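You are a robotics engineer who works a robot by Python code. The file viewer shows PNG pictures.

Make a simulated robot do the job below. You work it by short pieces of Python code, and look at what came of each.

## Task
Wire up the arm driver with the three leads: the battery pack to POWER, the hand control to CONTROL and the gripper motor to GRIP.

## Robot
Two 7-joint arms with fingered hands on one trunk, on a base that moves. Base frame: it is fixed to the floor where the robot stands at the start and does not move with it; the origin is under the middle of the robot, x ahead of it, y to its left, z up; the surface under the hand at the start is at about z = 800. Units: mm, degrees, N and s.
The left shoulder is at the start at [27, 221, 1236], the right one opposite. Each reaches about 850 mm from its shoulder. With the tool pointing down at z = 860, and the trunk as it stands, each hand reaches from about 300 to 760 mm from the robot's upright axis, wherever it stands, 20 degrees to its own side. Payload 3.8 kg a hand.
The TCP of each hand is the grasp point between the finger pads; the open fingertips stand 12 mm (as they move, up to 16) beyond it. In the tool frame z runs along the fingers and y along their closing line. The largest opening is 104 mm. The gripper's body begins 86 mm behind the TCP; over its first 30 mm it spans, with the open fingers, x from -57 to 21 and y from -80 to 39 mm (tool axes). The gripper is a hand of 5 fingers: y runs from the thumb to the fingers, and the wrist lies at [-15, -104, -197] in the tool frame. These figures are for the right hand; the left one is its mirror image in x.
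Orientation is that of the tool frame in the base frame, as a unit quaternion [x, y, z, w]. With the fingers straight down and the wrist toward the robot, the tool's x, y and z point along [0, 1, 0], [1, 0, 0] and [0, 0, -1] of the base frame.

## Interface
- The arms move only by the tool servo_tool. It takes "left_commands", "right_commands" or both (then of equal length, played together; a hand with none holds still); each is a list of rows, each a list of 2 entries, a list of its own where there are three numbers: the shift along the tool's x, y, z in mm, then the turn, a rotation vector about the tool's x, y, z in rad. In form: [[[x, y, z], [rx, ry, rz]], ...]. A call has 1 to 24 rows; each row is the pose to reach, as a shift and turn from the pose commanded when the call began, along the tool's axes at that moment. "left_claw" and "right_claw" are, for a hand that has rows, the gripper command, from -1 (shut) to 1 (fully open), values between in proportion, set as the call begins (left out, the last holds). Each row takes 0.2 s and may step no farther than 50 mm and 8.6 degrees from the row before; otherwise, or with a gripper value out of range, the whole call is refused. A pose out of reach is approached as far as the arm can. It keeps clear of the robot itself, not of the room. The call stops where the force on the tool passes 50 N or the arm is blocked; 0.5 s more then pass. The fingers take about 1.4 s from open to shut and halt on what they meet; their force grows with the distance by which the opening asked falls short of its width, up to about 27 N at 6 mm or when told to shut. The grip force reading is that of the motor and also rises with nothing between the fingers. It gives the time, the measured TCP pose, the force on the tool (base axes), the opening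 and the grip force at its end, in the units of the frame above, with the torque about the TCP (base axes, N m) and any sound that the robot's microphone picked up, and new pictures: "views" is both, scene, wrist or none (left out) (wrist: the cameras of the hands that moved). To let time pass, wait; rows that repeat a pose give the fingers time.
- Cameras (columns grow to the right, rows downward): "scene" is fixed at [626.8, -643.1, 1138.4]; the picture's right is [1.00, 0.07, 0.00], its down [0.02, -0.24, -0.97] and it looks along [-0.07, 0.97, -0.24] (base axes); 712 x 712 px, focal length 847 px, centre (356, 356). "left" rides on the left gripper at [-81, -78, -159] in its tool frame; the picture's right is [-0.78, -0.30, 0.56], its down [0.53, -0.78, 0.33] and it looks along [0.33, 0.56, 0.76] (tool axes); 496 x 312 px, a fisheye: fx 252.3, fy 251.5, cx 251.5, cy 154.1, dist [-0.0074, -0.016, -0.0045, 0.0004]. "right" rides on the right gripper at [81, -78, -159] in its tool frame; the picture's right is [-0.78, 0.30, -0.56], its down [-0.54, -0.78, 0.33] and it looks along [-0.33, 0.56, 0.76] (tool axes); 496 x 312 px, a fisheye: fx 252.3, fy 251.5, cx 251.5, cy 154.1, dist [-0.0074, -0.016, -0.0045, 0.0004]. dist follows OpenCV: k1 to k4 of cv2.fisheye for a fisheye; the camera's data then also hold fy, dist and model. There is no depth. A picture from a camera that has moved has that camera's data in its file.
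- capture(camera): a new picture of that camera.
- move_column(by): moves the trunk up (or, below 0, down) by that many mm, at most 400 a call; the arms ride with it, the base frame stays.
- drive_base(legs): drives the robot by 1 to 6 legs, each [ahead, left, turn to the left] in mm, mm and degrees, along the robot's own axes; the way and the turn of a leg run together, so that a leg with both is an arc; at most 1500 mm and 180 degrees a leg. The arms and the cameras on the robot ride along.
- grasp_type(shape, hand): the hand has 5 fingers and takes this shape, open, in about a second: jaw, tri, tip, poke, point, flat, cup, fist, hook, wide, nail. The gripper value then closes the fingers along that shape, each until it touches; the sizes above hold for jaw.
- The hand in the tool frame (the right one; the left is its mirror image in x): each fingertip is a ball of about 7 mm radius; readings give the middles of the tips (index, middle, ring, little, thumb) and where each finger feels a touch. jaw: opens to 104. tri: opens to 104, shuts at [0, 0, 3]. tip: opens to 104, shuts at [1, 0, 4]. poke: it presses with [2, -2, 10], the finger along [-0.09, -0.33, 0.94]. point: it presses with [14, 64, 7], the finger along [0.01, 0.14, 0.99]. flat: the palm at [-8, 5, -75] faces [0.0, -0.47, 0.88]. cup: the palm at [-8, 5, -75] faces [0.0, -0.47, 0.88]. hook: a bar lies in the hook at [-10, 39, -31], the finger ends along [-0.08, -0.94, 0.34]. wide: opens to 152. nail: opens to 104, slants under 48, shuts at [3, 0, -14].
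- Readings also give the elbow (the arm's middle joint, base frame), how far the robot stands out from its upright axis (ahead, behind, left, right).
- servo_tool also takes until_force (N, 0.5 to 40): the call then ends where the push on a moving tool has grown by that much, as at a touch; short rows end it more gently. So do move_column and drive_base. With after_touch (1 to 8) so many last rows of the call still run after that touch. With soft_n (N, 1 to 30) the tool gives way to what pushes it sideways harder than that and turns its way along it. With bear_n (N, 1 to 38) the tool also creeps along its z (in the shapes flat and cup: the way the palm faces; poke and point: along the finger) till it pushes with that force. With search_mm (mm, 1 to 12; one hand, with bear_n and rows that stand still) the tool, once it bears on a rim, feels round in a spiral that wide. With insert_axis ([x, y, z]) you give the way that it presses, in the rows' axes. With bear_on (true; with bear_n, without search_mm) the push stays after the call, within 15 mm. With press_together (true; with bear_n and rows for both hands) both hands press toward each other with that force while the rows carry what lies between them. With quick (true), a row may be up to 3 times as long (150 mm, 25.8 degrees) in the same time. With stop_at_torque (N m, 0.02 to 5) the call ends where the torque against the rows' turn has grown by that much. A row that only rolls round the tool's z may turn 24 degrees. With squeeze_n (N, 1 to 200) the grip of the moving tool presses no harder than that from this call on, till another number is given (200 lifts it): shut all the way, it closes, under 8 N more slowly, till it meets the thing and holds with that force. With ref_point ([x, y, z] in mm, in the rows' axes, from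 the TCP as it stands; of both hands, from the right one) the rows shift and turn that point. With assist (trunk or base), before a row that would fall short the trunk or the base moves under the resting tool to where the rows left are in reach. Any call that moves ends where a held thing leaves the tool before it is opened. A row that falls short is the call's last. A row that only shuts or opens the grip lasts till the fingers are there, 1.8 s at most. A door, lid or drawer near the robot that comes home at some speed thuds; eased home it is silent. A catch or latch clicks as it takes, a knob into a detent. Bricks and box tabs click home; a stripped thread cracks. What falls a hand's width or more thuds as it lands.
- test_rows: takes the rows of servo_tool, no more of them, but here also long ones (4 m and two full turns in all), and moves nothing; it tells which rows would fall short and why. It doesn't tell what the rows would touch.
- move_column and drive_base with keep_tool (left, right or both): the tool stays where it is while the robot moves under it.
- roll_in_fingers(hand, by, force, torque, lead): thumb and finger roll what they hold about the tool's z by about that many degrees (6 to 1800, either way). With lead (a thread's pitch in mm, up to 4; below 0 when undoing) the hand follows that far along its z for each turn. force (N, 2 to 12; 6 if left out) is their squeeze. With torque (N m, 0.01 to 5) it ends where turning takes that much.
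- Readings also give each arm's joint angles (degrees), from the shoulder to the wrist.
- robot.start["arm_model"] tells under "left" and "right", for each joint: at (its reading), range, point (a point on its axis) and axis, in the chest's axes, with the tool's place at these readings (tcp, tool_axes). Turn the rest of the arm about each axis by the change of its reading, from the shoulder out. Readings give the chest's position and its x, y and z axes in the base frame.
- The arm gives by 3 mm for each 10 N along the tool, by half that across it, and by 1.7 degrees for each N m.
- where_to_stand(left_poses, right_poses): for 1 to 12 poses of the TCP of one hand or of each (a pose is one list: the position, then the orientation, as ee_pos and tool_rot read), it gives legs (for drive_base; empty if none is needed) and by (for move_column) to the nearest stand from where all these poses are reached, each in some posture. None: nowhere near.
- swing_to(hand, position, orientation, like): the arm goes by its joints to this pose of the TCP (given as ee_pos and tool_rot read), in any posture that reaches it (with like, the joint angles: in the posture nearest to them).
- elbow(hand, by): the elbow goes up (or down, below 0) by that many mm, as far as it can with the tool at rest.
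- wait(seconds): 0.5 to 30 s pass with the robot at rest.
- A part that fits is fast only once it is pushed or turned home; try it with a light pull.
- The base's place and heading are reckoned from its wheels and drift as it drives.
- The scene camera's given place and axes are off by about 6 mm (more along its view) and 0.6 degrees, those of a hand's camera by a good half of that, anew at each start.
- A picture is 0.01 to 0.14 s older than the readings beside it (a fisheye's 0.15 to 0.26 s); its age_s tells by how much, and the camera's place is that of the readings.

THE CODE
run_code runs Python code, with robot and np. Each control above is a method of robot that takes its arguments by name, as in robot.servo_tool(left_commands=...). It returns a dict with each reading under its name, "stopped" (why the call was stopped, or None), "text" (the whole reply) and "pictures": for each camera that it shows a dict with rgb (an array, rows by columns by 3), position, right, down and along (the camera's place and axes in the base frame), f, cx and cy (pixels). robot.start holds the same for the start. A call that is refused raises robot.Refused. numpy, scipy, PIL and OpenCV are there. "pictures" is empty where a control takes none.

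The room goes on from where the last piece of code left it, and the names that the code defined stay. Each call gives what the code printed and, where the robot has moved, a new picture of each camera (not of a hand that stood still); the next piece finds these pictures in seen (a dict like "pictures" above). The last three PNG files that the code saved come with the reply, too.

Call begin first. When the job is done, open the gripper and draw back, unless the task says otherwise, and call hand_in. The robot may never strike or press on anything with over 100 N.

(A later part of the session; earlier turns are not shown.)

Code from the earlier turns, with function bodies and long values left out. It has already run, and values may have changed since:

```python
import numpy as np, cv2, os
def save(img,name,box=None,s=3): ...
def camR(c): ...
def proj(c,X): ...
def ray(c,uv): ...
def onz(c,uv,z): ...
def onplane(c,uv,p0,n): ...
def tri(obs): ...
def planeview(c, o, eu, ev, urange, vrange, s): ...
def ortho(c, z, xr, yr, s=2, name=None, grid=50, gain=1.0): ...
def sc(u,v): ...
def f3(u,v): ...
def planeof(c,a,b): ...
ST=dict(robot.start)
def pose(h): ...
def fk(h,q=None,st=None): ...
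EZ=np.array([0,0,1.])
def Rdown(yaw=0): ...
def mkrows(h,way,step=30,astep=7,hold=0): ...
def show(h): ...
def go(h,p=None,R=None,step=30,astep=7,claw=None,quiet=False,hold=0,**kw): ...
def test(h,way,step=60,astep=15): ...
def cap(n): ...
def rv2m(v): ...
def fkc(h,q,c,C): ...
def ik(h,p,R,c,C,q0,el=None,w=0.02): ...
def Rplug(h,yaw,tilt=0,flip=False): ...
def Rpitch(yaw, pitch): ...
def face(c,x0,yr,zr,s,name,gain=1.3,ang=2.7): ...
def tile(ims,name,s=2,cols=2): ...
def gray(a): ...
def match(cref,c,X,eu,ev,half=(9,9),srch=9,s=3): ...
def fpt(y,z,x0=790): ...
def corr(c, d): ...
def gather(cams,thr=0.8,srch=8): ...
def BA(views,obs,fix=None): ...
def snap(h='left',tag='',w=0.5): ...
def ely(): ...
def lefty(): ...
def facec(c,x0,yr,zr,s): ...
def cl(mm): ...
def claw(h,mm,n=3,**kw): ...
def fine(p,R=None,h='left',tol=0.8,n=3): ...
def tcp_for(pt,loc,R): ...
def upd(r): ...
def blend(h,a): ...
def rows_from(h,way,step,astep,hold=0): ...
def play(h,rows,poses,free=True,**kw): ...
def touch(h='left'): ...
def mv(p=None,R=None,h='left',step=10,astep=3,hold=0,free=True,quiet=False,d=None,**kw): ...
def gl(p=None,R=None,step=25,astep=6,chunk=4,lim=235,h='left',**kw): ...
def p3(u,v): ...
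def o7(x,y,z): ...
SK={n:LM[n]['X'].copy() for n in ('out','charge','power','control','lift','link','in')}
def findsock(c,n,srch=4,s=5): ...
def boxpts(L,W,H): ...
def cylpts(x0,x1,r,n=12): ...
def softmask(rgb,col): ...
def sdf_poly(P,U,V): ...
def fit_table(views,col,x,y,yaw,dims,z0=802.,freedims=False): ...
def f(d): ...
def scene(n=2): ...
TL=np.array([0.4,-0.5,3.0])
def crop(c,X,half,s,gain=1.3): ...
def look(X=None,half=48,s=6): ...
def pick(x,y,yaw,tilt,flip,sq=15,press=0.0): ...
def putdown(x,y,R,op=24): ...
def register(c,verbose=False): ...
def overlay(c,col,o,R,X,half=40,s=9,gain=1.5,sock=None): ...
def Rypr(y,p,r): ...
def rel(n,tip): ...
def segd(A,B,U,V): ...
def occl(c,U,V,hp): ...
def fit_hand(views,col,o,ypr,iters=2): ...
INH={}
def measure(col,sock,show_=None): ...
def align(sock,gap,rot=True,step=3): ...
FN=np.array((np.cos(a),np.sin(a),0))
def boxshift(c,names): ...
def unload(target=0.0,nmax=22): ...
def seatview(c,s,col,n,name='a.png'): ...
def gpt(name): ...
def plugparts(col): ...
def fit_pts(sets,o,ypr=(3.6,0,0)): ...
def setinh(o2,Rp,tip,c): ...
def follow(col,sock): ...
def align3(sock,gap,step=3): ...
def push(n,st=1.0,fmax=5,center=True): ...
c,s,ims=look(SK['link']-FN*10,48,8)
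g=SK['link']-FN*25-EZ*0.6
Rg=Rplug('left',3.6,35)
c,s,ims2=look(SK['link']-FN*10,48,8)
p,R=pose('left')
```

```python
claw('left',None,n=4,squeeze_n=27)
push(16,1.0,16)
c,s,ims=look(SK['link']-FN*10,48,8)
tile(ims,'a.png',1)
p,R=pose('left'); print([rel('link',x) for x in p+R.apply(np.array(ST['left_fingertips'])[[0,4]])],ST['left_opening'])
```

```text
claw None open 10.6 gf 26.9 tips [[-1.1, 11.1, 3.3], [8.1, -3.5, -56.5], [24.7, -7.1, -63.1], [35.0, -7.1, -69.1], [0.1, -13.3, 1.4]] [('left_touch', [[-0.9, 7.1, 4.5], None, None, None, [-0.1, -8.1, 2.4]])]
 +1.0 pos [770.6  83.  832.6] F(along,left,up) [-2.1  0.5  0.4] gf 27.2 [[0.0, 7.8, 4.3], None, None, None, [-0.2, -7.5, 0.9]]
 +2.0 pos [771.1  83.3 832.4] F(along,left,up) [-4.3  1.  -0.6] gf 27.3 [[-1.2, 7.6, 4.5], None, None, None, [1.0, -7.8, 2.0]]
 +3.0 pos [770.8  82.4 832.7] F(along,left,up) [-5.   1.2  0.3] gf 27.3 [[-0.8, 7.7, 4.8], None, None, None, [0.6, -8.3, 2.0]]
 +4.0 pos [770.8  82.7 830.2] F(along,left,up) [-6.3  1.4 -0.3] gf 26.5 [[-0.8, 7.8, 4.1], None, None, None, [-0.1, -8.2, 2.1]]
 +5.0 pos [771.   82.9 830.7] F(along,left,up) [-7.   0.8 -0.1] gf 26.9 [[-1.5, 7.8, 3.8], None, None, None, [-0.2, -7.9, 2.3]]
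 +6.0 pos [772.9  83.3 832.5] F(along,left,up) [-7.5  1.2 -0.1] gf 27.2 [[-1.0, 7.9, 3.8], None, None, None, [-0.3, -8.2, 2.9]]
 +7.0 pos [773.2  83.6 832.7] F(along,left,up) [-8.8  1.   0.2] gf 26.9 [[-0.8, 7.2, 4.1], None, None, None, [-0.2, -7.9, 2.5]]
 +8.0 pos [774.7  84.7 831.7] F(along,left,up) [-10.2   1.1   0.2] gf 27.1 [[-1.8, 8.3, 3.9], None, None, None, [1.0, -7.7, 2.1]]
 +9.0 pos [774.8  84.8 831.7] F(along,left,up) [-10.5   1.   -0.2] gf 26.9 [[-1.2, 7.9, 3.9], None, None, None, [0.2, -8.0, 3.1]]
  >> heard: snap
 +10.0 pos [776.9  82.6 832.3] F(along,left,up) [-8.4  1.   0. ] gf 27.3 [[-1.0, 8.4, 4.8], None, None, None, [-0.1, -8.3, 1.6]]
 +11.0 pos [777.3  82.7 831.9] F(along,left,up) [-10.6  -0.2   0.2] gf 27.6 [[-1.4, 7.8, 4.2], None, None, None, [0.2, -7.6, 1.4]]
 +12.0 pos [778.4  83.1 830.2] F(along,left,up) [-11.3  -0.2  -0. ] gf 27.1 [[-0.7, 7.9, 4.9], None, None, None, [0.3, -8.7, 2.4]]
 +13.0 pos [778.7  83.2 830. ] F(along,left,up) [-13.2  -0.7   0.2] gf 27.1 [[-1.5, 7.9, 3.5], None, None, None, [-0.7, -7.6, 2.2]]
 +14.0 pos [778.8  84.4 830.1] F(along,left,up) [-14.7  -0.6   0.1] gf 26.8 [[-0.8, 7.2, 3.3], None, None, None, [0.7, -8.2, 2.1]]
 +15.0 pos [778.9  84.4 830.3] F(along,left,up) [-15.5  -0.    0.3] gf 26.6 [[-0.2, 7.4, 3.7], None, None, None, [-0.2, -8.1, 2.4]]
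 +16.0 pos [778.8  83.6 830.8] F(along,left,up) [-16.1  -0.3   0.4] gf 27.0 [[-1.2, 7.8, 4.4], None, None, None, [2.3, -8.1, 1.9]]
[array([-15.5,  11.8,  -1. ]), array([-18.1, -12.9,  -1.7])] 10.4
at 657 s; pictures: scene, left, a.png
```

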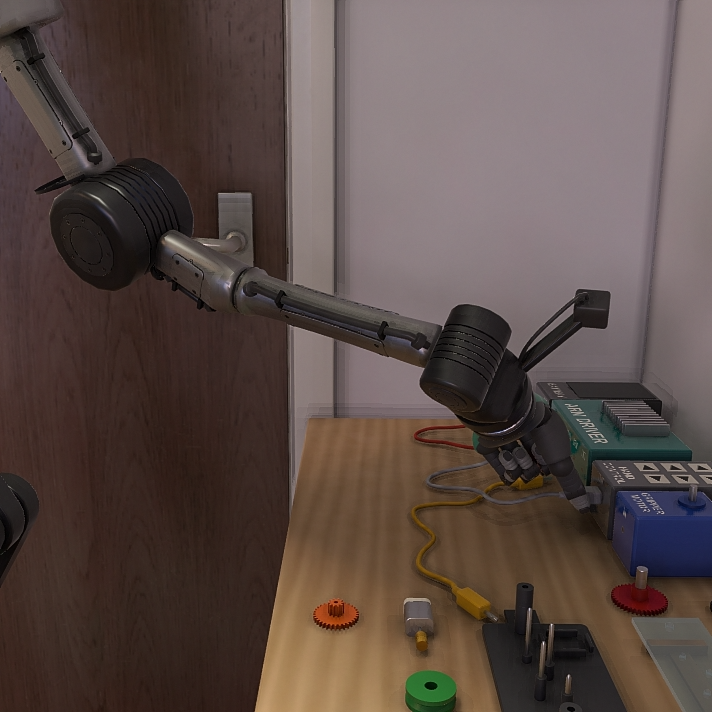

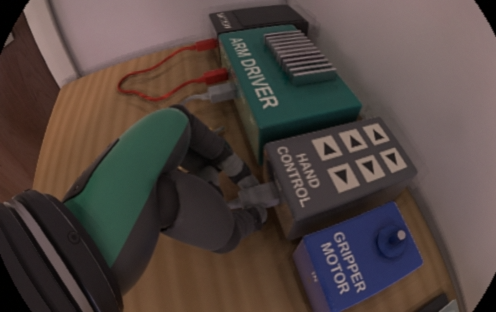

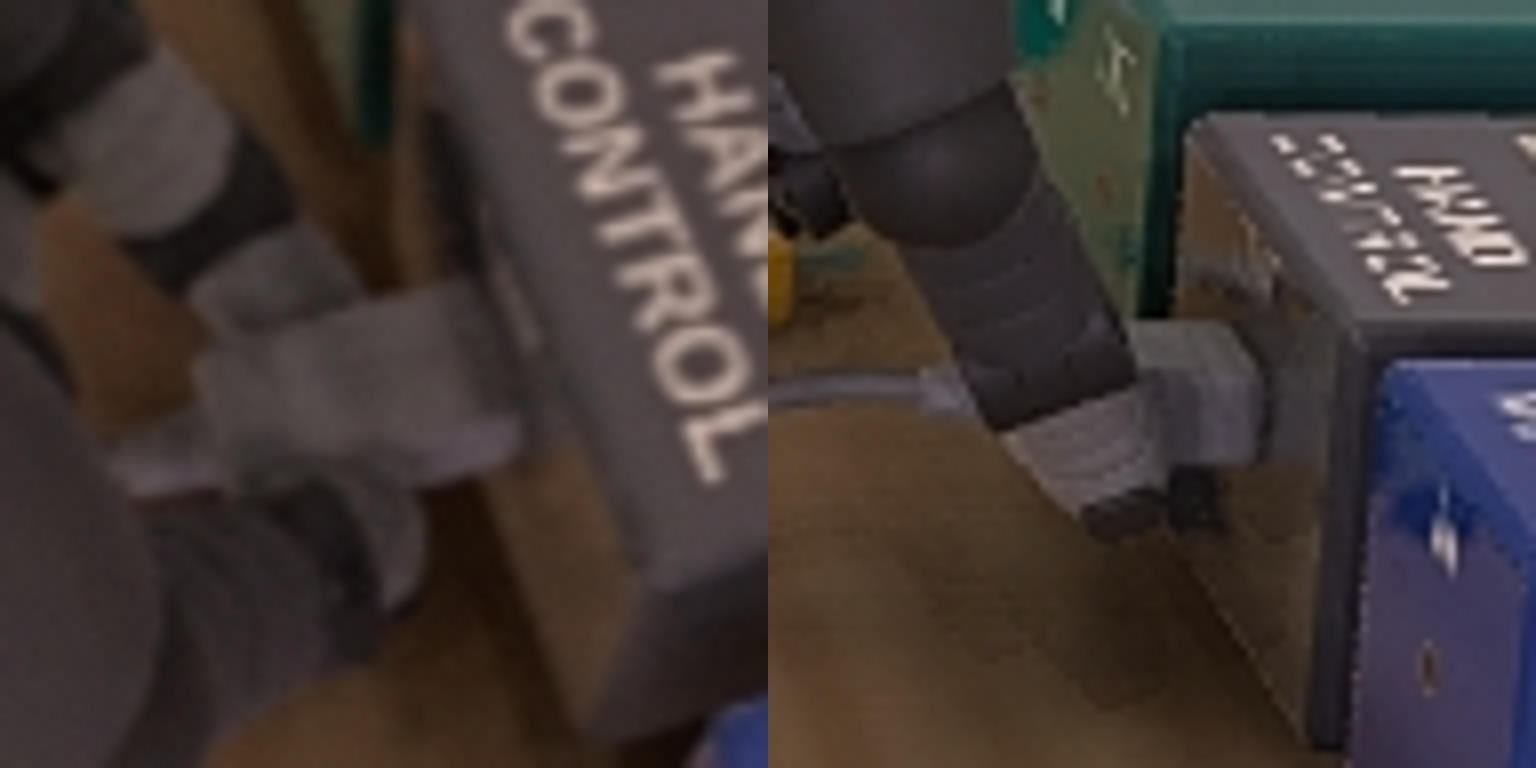

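```python
mv(d=-FN*5,step=1,hold=2,free=False); unload(1.5); mv(d=FN*1.2,hold=2,free=False); claw('left',15); claw('left',23); blend('left',0.5)
mv(d=-FN*5+EZ*30,step=3,until_force=4)
c,s,ims=look(SK['link']-FN*10,48,8)
tile(ims,'a.png',1)
```

```text
mv -> [776.2  83.4 830.5] err [-5.1 -0.9 -1.3] 0.5 F [-10.1  -0.8   0.4] el 86.6 op 10.4 touch [[-1.1, 8.5, 3.4], None, None, None, [1.3, -8.8, 1.6]]
 -1 [776.   83.3 830.6] [-7.9  0.1 -0.2]
 -2 [775.7  83.3 830.7] [-5.9  0.4  0.2]
 -3 [776.9  83.8 832.4] [-4.2  0.2 -0.1]
 -4 [776.8  83.8 832.3] [-3.1  0.4 -0.1]
 -5 [776.8  83.8 832.5] [-1.3  0.1 -0.3]
 -6 [776.4  83.8 832.7] [ 1.3 -0.1  0.2]
 -7 [775.9  83.1 830.6] [ 3.5 -0.1 -0. ]
mv -> [776.2  83.4 830.6] err [ 0.7 -0.5 -1.2] 0.2 F [ 1.3 -1.2 -0.2] el 88.1 op 10.5 touch [[-0.8, 7.5, 4.3], None, None, None, [-0.1, -9.0, 1.7]]
claw 15 open 17.8 gf 11.0 tips [[-0.9, 11.2, 2.8], [8.8, -4.0, -50.4], [24.5, -4.9, -57.6], [35.7, -7.1, -64.2], [-0.4, -15.0, 2.0]] [('left_touch', [[-1.2, 7.5, 2.4], None, None, None, [-0.2, -8.8, 1.8]])]
claw 23 open 19.4 gf 0.1 tips [[-0.1, 18.5, 3.9], [7.9, -3.8, -47.6], [24.8, -7.4, -56.6], [37.4, -8.4, -61.6], [0.4, -18.4, 3.0]] []
mv -> [771.7  82.2 862.8] err [ 1.2 -0.9  1.3] 0.3 F [ 0.6 -1.  -0.2] el 98.6 op 21.1 touch None
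at 673 s; pictures: scene, left, a.png
```

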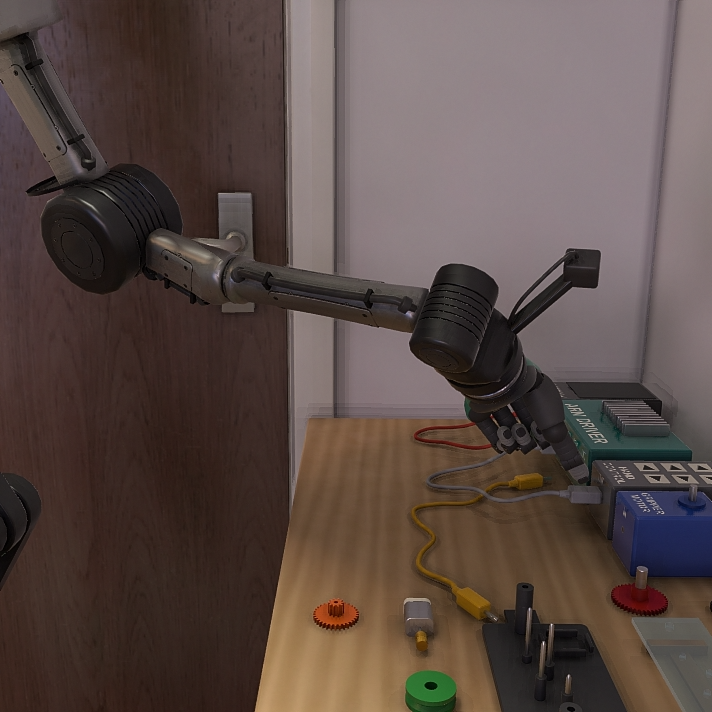

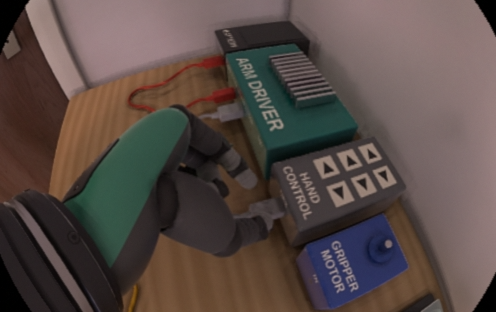

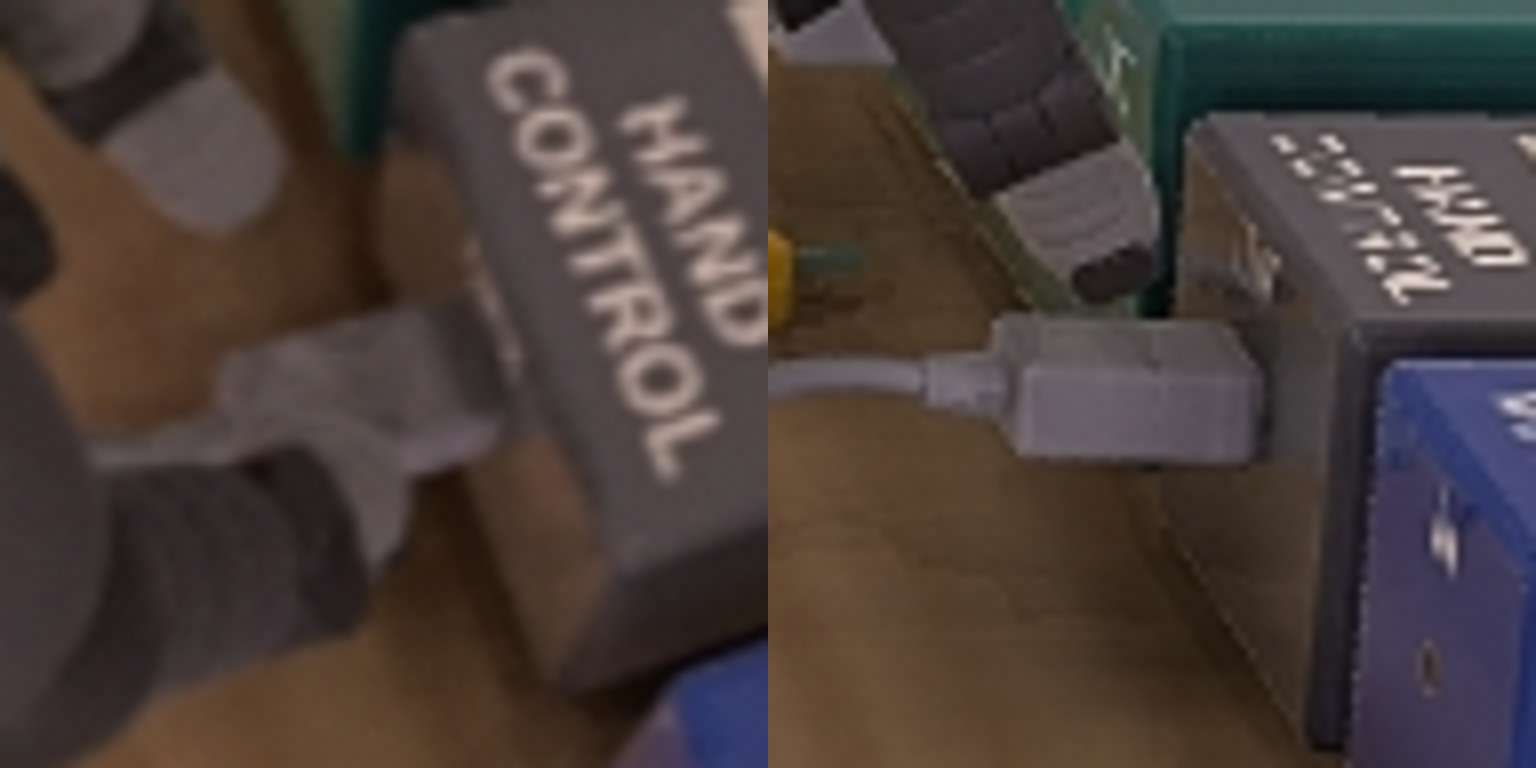

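```python
gl((750,100,910),Rplug('left',3.6,35),step=15,chunk=3,lim=215)
gl((700,215,915),Rplug('left',3.6,35),step=20,chunk=3,lim=215)
c=register(snap(),True); s=scene(3)
a=ortho(c,803,(560,860),(-150,330),2,grid=50,gain=1.4); b=ortho(s,803,(560,860),(-150,330),2,grid=50,gain=1.3)
tile([a,b],'a.png',1,1)
print(fit_table([c,s],'y',746,168,22,(27,11,10),z0=800.8))
```

```text
left p [749.8  98.1 910. ] elb [ 328.4  124.6 1060.6] q [ 12.8  17.6 -26.9  91.8 -27.3 -87.4 130.5] F [ 0.6  1.1 -0.4] open 21.1 gf 0.1
   err [-0.2 -1.9  0. ] 0.36 leftmost 195 touch None
left p [698.5 215.2 915.3] elb [ 265.5  199.9 1080.7] q [ -1.2  32.4 -14.6 103.5 -17.1 -80.9 128.3] F [-0.5 -0.2 -0.5] open 21.1 gf 0.0
   err [-1.5  0.2  0.3] 0.14 leftmost 272 touch None
reg ['b1', 'b2', 'b3', 'b4', 'b5', 'arm', 'dri', 'ver', 'batt'] [ 0.4 -0.1 -0.2] res 0.1
(array([745.4, 168.2,  24.9]), np.float64(0.21076344545908565))
at 678 s; pictures: scene, left, a.png
```

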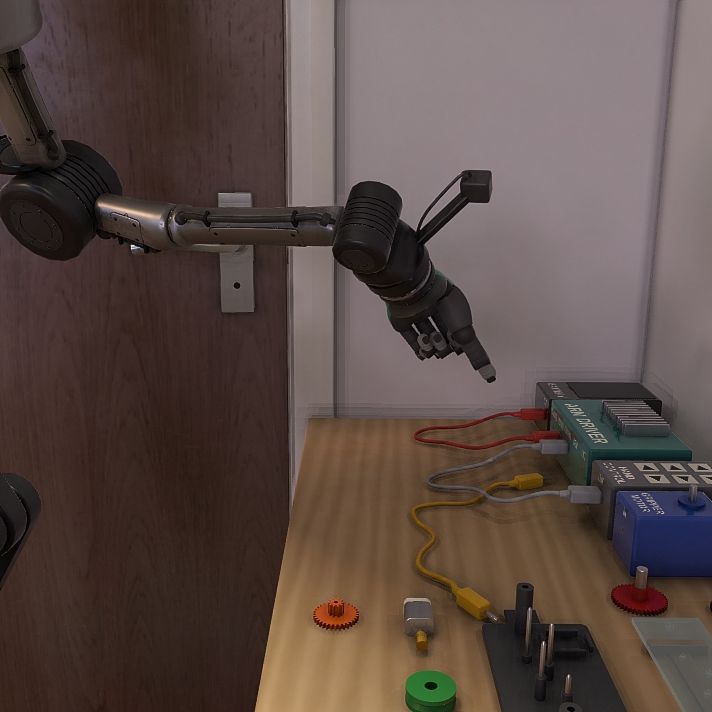

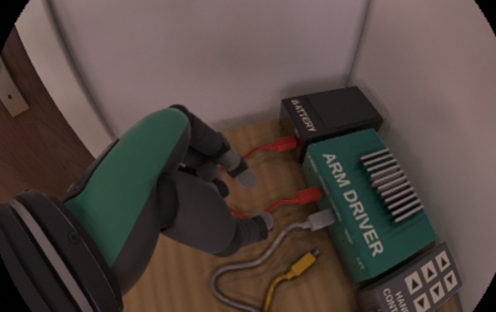

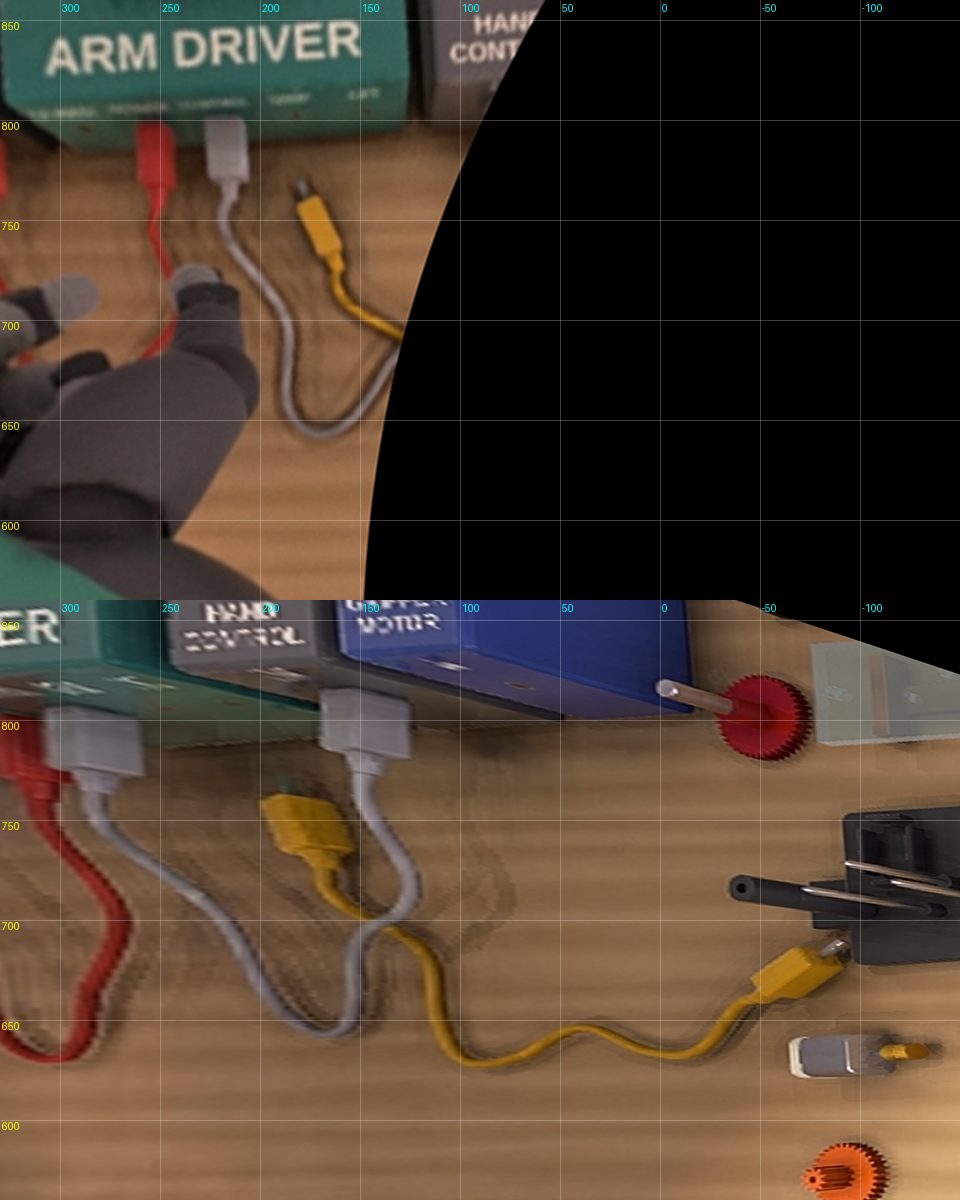

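```python
Rg=Rplug('left',24,33)
gl(tcp_for((745,168,870),TL,Rg),Rg,step=15,astep=5,chunk=3,lim=215)
claw('left',22)
mv(tcp_for((745,168,835),TL,Rg),Rg,step=6,hold=2,until_force=3)
c=register(snap(),True); s=scene(3)
ft=fit_table([c,s],'y',745.4,168.2,24,(27,11,10),z0=800.8); print(ft)
tile([crop(k,(745,168,810),48,8) for k in (c,s)],'a.png',1)
```

```text
left p [743.8 168.8 873.2] elb [ 357.4  106.3 1066. ] q [ 18.4  13.3 -20.5  75.3 -29.5 -91.8 141.2] F [ 0.2 -0.2  0.8] open 21.1 gf 0.0
   err [0.2 0.9 0.5] 0.14 leftmost 205 touch None
claw 22 open 20.6 gf 0.0 tips [[-0.1, 18.5, 3.9], [7.9, -3.8, -47.6], [24.8, -7.4, -56.6], [37.4, -8.4, -61.6], [0.1, -19.1, 2.7]] []
mv -> [743.3 169.2 837.7] err [-0.3  1.3 -0. ] 0.1 F [ 0.3  0.3 -0.5] el 93.7 op 20.6 touch None
reg ['b1', 'b3', 'b5', 'arm', 'dri', 'ver', 'batt'] [ 0.   1.  -0.9] res 0.175
(array([744.8, 169.5,  22.2]), np.float64(0.40285646045640344))
at 683 s; pictures: scene, left, a.png
```

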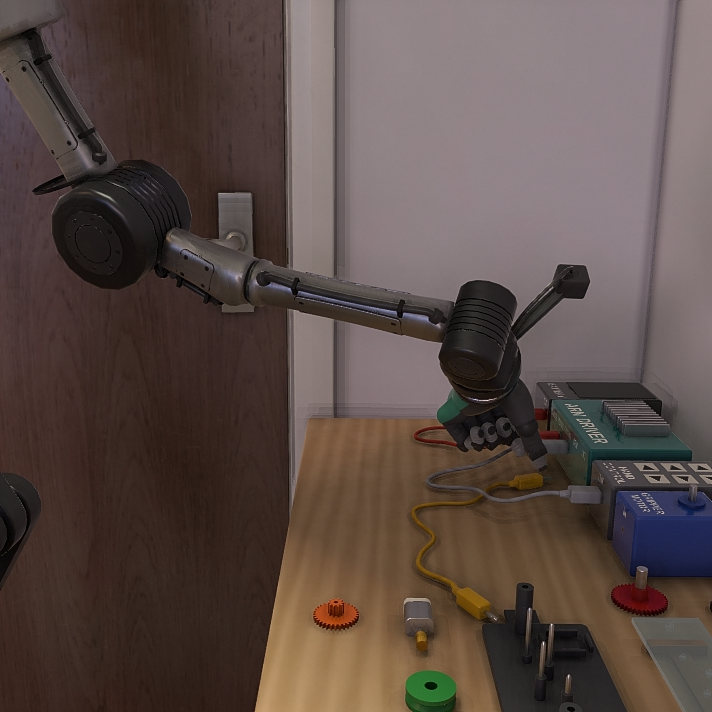

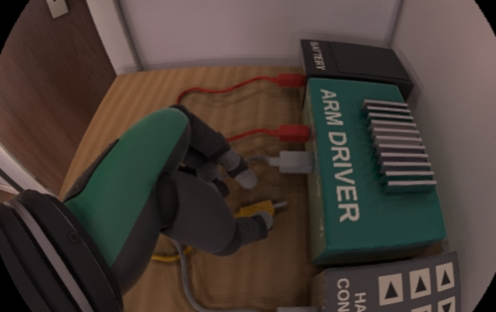

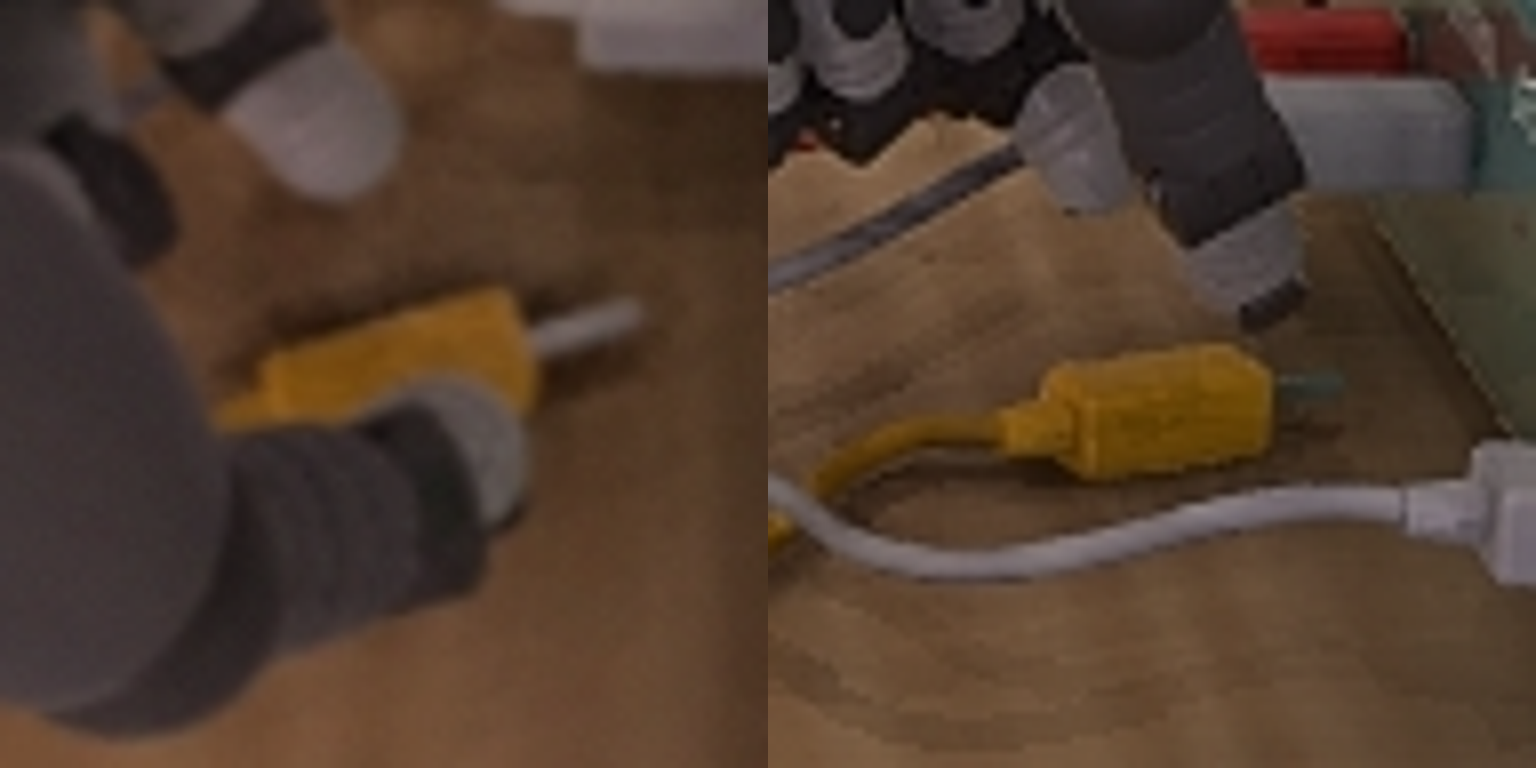

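```python
def px(im,u,v):
    o=im.info['o']; return np.array([o[0]+u/o[2]-0.5,o[1]+v/o[2]-0.5])
i0=crop(c,(745,168,810),48,8)
for uv in ((640,312),(532,345),(255,412)):
    print(onz(c,px(i0,*uv),805.7))
pick(744.2,167.8,24,33,False,sq=18)
mv(d=(0,0,22),step=4,hold=1)
c,s,ims=look(None,48,8); tile(ims,'a.png',1)
```

```text
[771.  181.  805.7]
[759.4 176.1 805.7]
[730.5 165.2 805.7]
mv -> [741.7 169.  825.9] err [-1.1  1.3 -0.8] 0.1 F [ 0.   0.1 -0.1] el 93.8 op 20.6 touch None
mv -> [743.1 168.5 818.6] err [ 0.3  0.8 -1.1] 0.1 F [ 0.1 -0.1  0.3] el 91.6 op 20.6 touch None
STOPPED: stopped in row 9 (left hand): the force on the tool changed by as much as was asked; the commanded pose now lies on the row's line, as far along as the tool got
mv -> [742.2 167.3 812.7] err [-0.6 -0.4  5. ] 0.1 F [ 0.5 -0.3  1.2] el 90.0 op 20.6 touch [[5.9, 19.1, 11.9], None, None, None, None]
tips [[736.7, 185.1, 809.4], [751.2, 150.4, 810.4]]
claw None open 7.1 gf 8.1 tips [[-2.2, 9.4, 4.4], [8.2, -4.8, -50.7], [25.0, -7.8, -58.7], [36.1, -7.7, -64.3], [0.5, -11.4, 2.3]] [('left_touch', [[-1.8, 5.4, 3.3], None, None, None, [0.3, -6.6, 3.2]])]
mv -> [742.6 167.3 836. ] err [0.4 0.  1.3] 0.1 F [-0.7  1.3  0. ] el 93.9 op 5.4 touch [[-0.9, 3.6, 4.3], None, None, None, [-0.7, -7.9, 2.7]]
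at 691 s; pictures: scene, left, a.png
```

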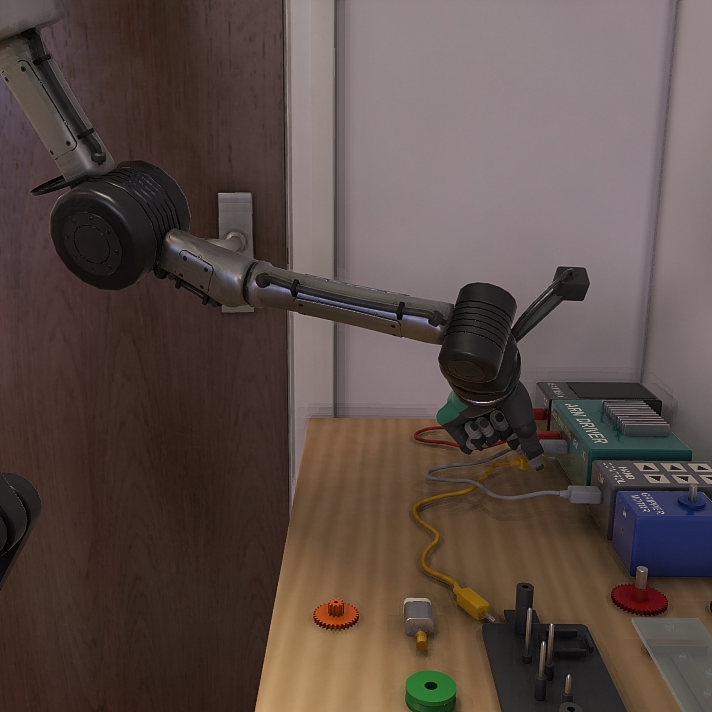

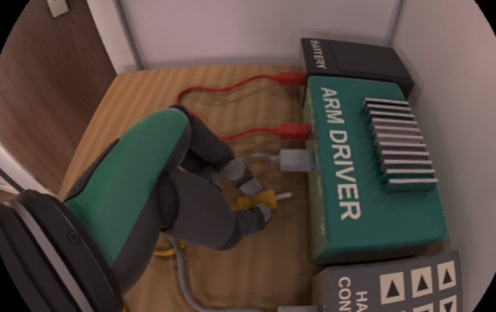

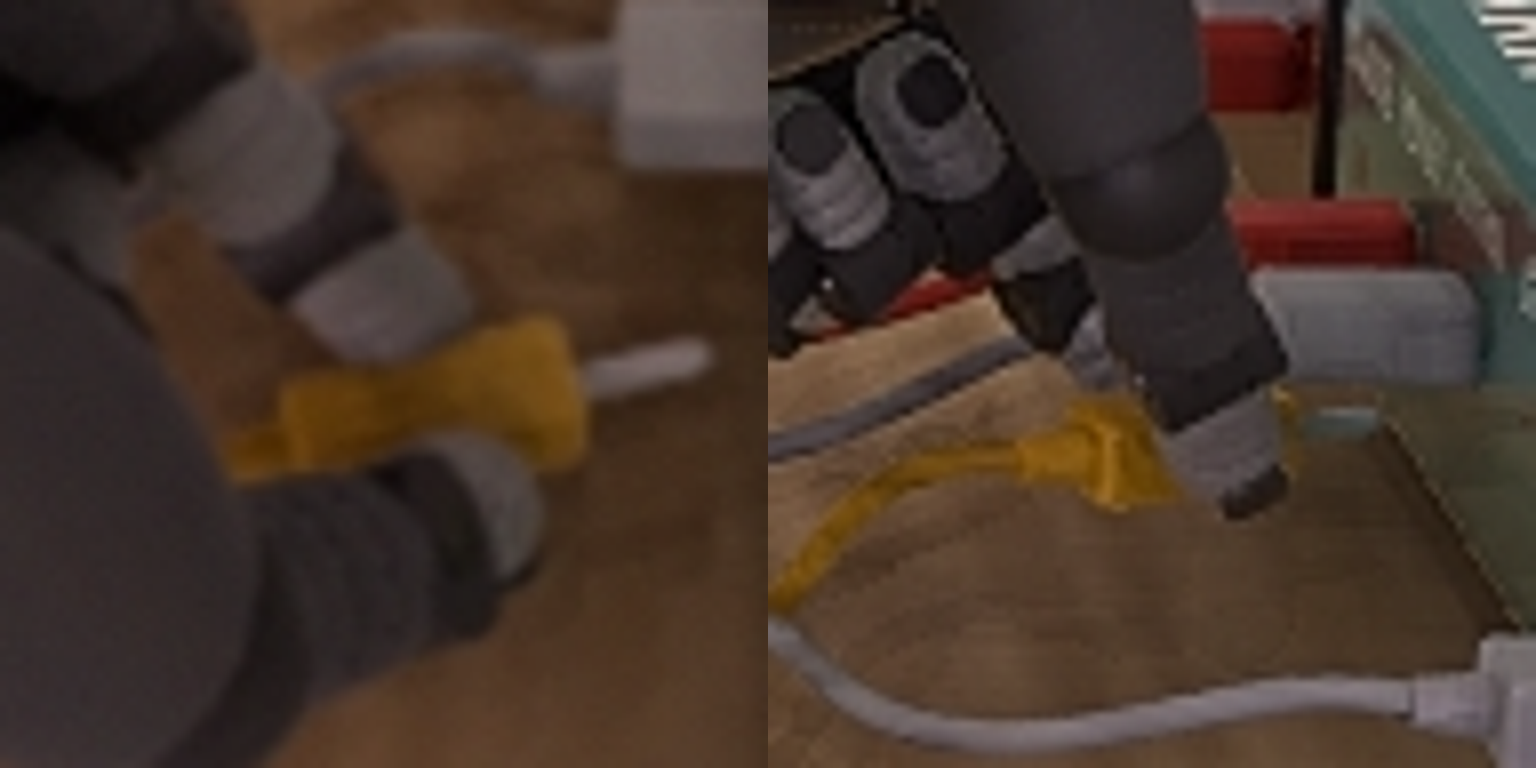

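```python
Ri=Rplug('left',3.6,33)
mv(tcp_for(SK['grip']-FN*42,[0,0,7.5],Ri),Ri,step=3,astep=2,hold=1,until_force=5)
claw('left',2,n=3,squeeze_n=26)
INH.update(o=np.array([0,-1,7.0]),R=Ri.inv()*Rypr(3.6,0,0))
c,s,ims=measure('y','grip','a.png')
```

```text
mv -> [746.3 175.9 835.8] err [ 1.   1.1 -0.2] 0.2 F [ 0.6 -0.1  0. ] el 136.7 op 5.4 touch [[-0.9, 3.9, 3.6], None, None, None, [-0.9, -9.2, 2.9]]
claw 2 open 6.4 gf 11.6 tips [[-1.4, 8.6, 4.1], [7.7, -2.2, -58.9], [24.5, -5.0, -64.7], [37.4, -6.2, -70.0], [-1.9, -13.4, 3.4]] [('left_touch', [[-0.8, 4.3, 4.2], None, None, None, [-1.1, -7.3, 3.0]])]
centre [750.8 174.2 829.5] ypr [3.2 2.3 2.4] tip [778.  175.7 830.6] rms 0.23 [0, 1, 0, 1]
   tip rel socket (along,left,up) [-13.4  -1.2   0.9] in hand [-0.2 -2.1  7.6] gf 11.9 F [-0.01, 0.07, -0.54]
at 695 s; pictures: scene, left, a.png
```

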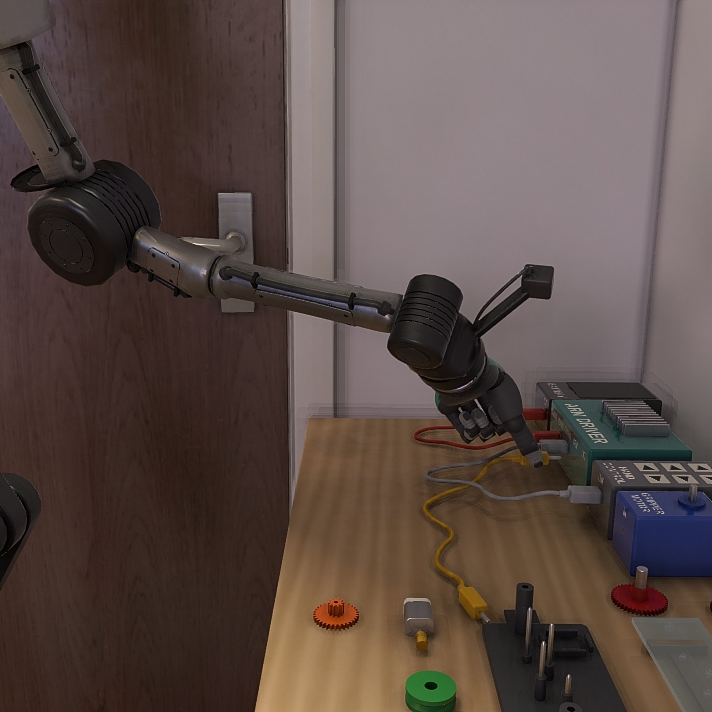

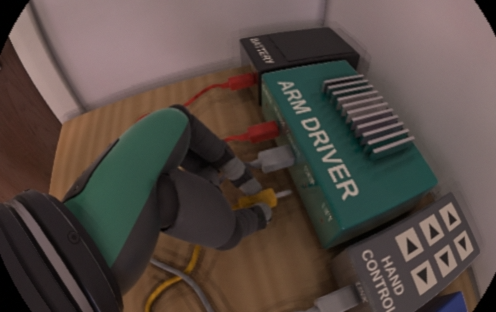

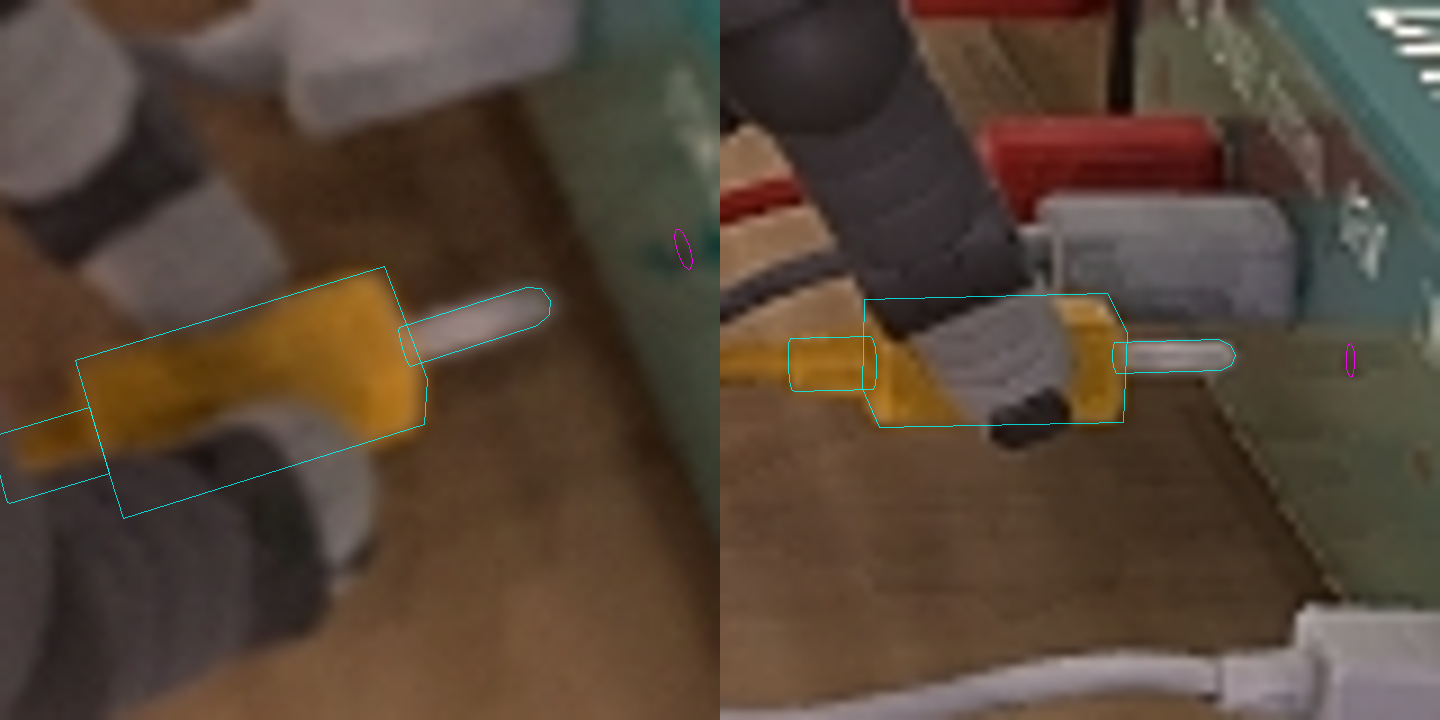

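```python
align('grip',7); c,s,i1=measure('y','grip')
align('grip',3,rot=False); c,s,i2=measure('y','grip')
tile(i1+i2,'a.png',1,2)
```

```text
mv -> [752.8 176.4 836.5] err [0.7 0.1 0.2] 0.4 F [ 0.1 -0.5 -0.6] el 139.0 op 6.4 touch [[-1.1, 5.1, 4.3], None, None, None, [-0.9, -6.4, 2.5]]
centre [756.6 175.7 830. ] ypr [1.9 0.4 3. ] tip [783.9 176.6 830.2] rms 0.227 [0, 1, 0, 1]
   tip rel socket (along,left,up) [-7.5 -0.6  0.5] in hand [-0.2 -1.   7.4] gf 11.7 F [-0.07, -0.12, -0.41]
mv -> [758.8 177.7 835. ] err [ 2.3  0.4 -0.8] 0.5 F [-0.1 -0.1 -0.4] el 137.2 op 6.4 touch [[-1.4, 4.9, 3.8], None, None, None, [-0.4, -7.1, 3.6]]
centre [761.3 176.8 829.1] ypr [1.4 0.7 5.6] tip [788.5 177.5 829.4] rms 0.228 [0, 1, 0, 1]
   tip rel socket (along,left,up) [-2.8 -0.  -0.3] in hand [ 0.9 -1.1  6.3] gf 12.3 F [0.36, 0.26, 0.01]
at 698 s; pictures: scene, left, a.png
```

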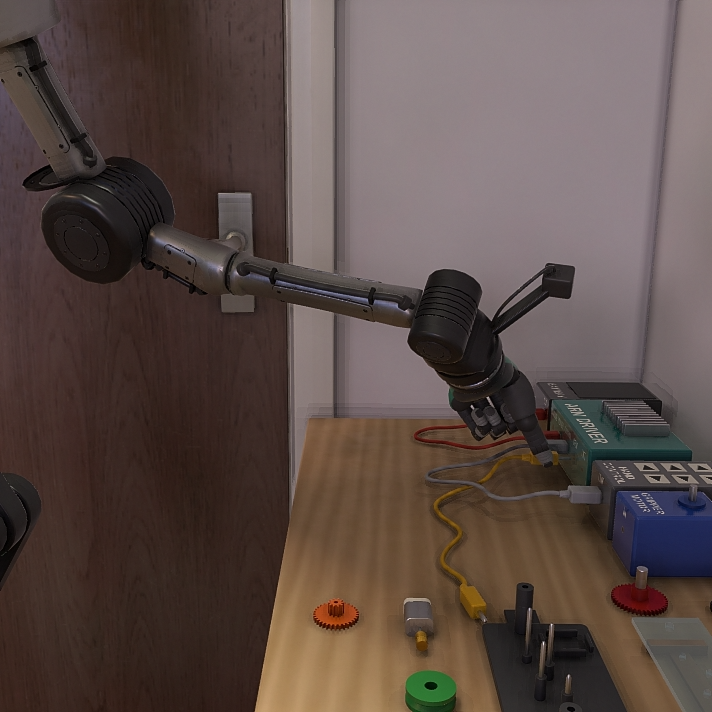

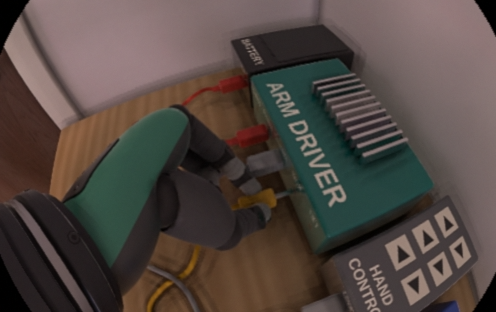

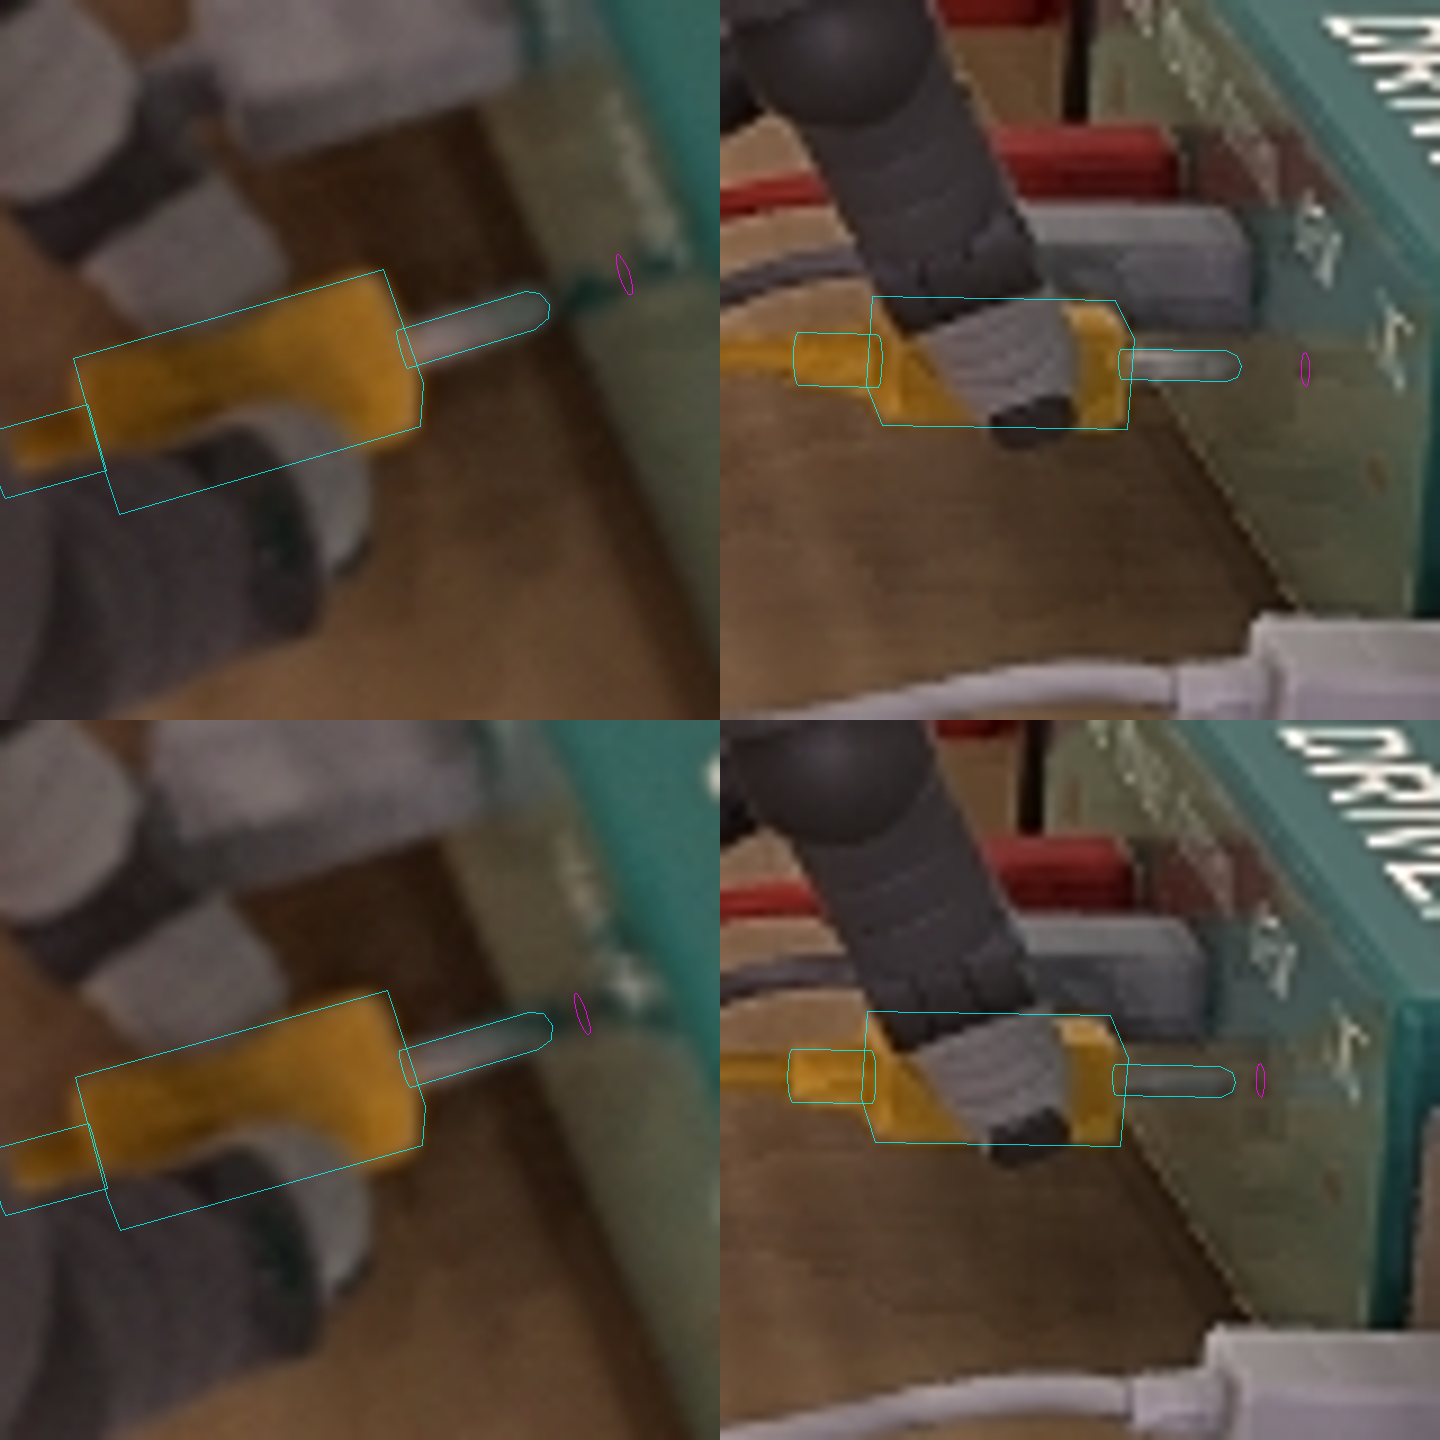

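```python
push(9,1.0,4.5)
c,s,ims=look(SK['grip']-FN*12,48,8); tile(ims,'a.png',1)
```

```text
+1.0 pos [758.3 177.3 836. ] F(along,left,up) [ 0.   0.2 -0.2] gf 12.2 [[-1.2, 5.5, 3.7], None, None, None, [0.4, -6.7, 3.6]]
 +2.0 pos [758.4 177.2 835.7] F(along,left,up) [-0.1 -0.2 -0.1] gf 11.9 [[-1.3, 4.4, 3.7], None, None, None, [-0.3, -7.1, 2.5]]
 +3.0 pos [760.  176.7 835.5] F(along,left,up) [ 0.1 -0.3 -0.5] gf 11.4 [[-0.7, 4.9, 3.8], None, None, None, [-0.4, -6.6, 3.0]]
 +4.0 pos [760.1 178.  836.3] F(along,left,up) [-1.   0.1 -0.3] gf 11.5 [[-1.3, 5.2, 3.5], None, None, None, [-0.8, -7.8, 3.0]]
 +5.0 pos [761.8 178.6 835.3] F(along,left,up) [-0.2 -0.3 -0. ] gf 11.7 [[-0.7, 5.0, 3.6], None, None, None, [-0.8, -6.6, 2.9]]
 +6.0 pos [763.5 177.  837.4] F(along,left,up) [-0.6  0.   0.2] gf 11.8 [[-1.0, 4.7, 4.2], None, None, None, [-1.3, -7.2, 2.6]]
 +7.0 pos [764.  177.2 837.3] F(along,left,up) [-0.9  0.3  0.1] gf 11.3 [[-1.0, 5.4, 3.7], None, None, None, [-0.3, -7.5, 3.6]]
 +8.0 pos [765.9 177.7 835.9] F(along,left,up) [-1.3  0.8  0.2] gf 11.8 [[-0.9, 4.8, 4.3], None, None, None, [0.3, -6.6, 3.8]]
 +9.0 pos [765.7 178.2 835.9] F(along,left,up) [-1.9 -0.1  0.5] gf 15.4 [[-3.8, 4.1, 4.6], None, None, None, [0.3, -6.7, 3.5]]
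at 710 s; pictures: scene, left, a.png
```

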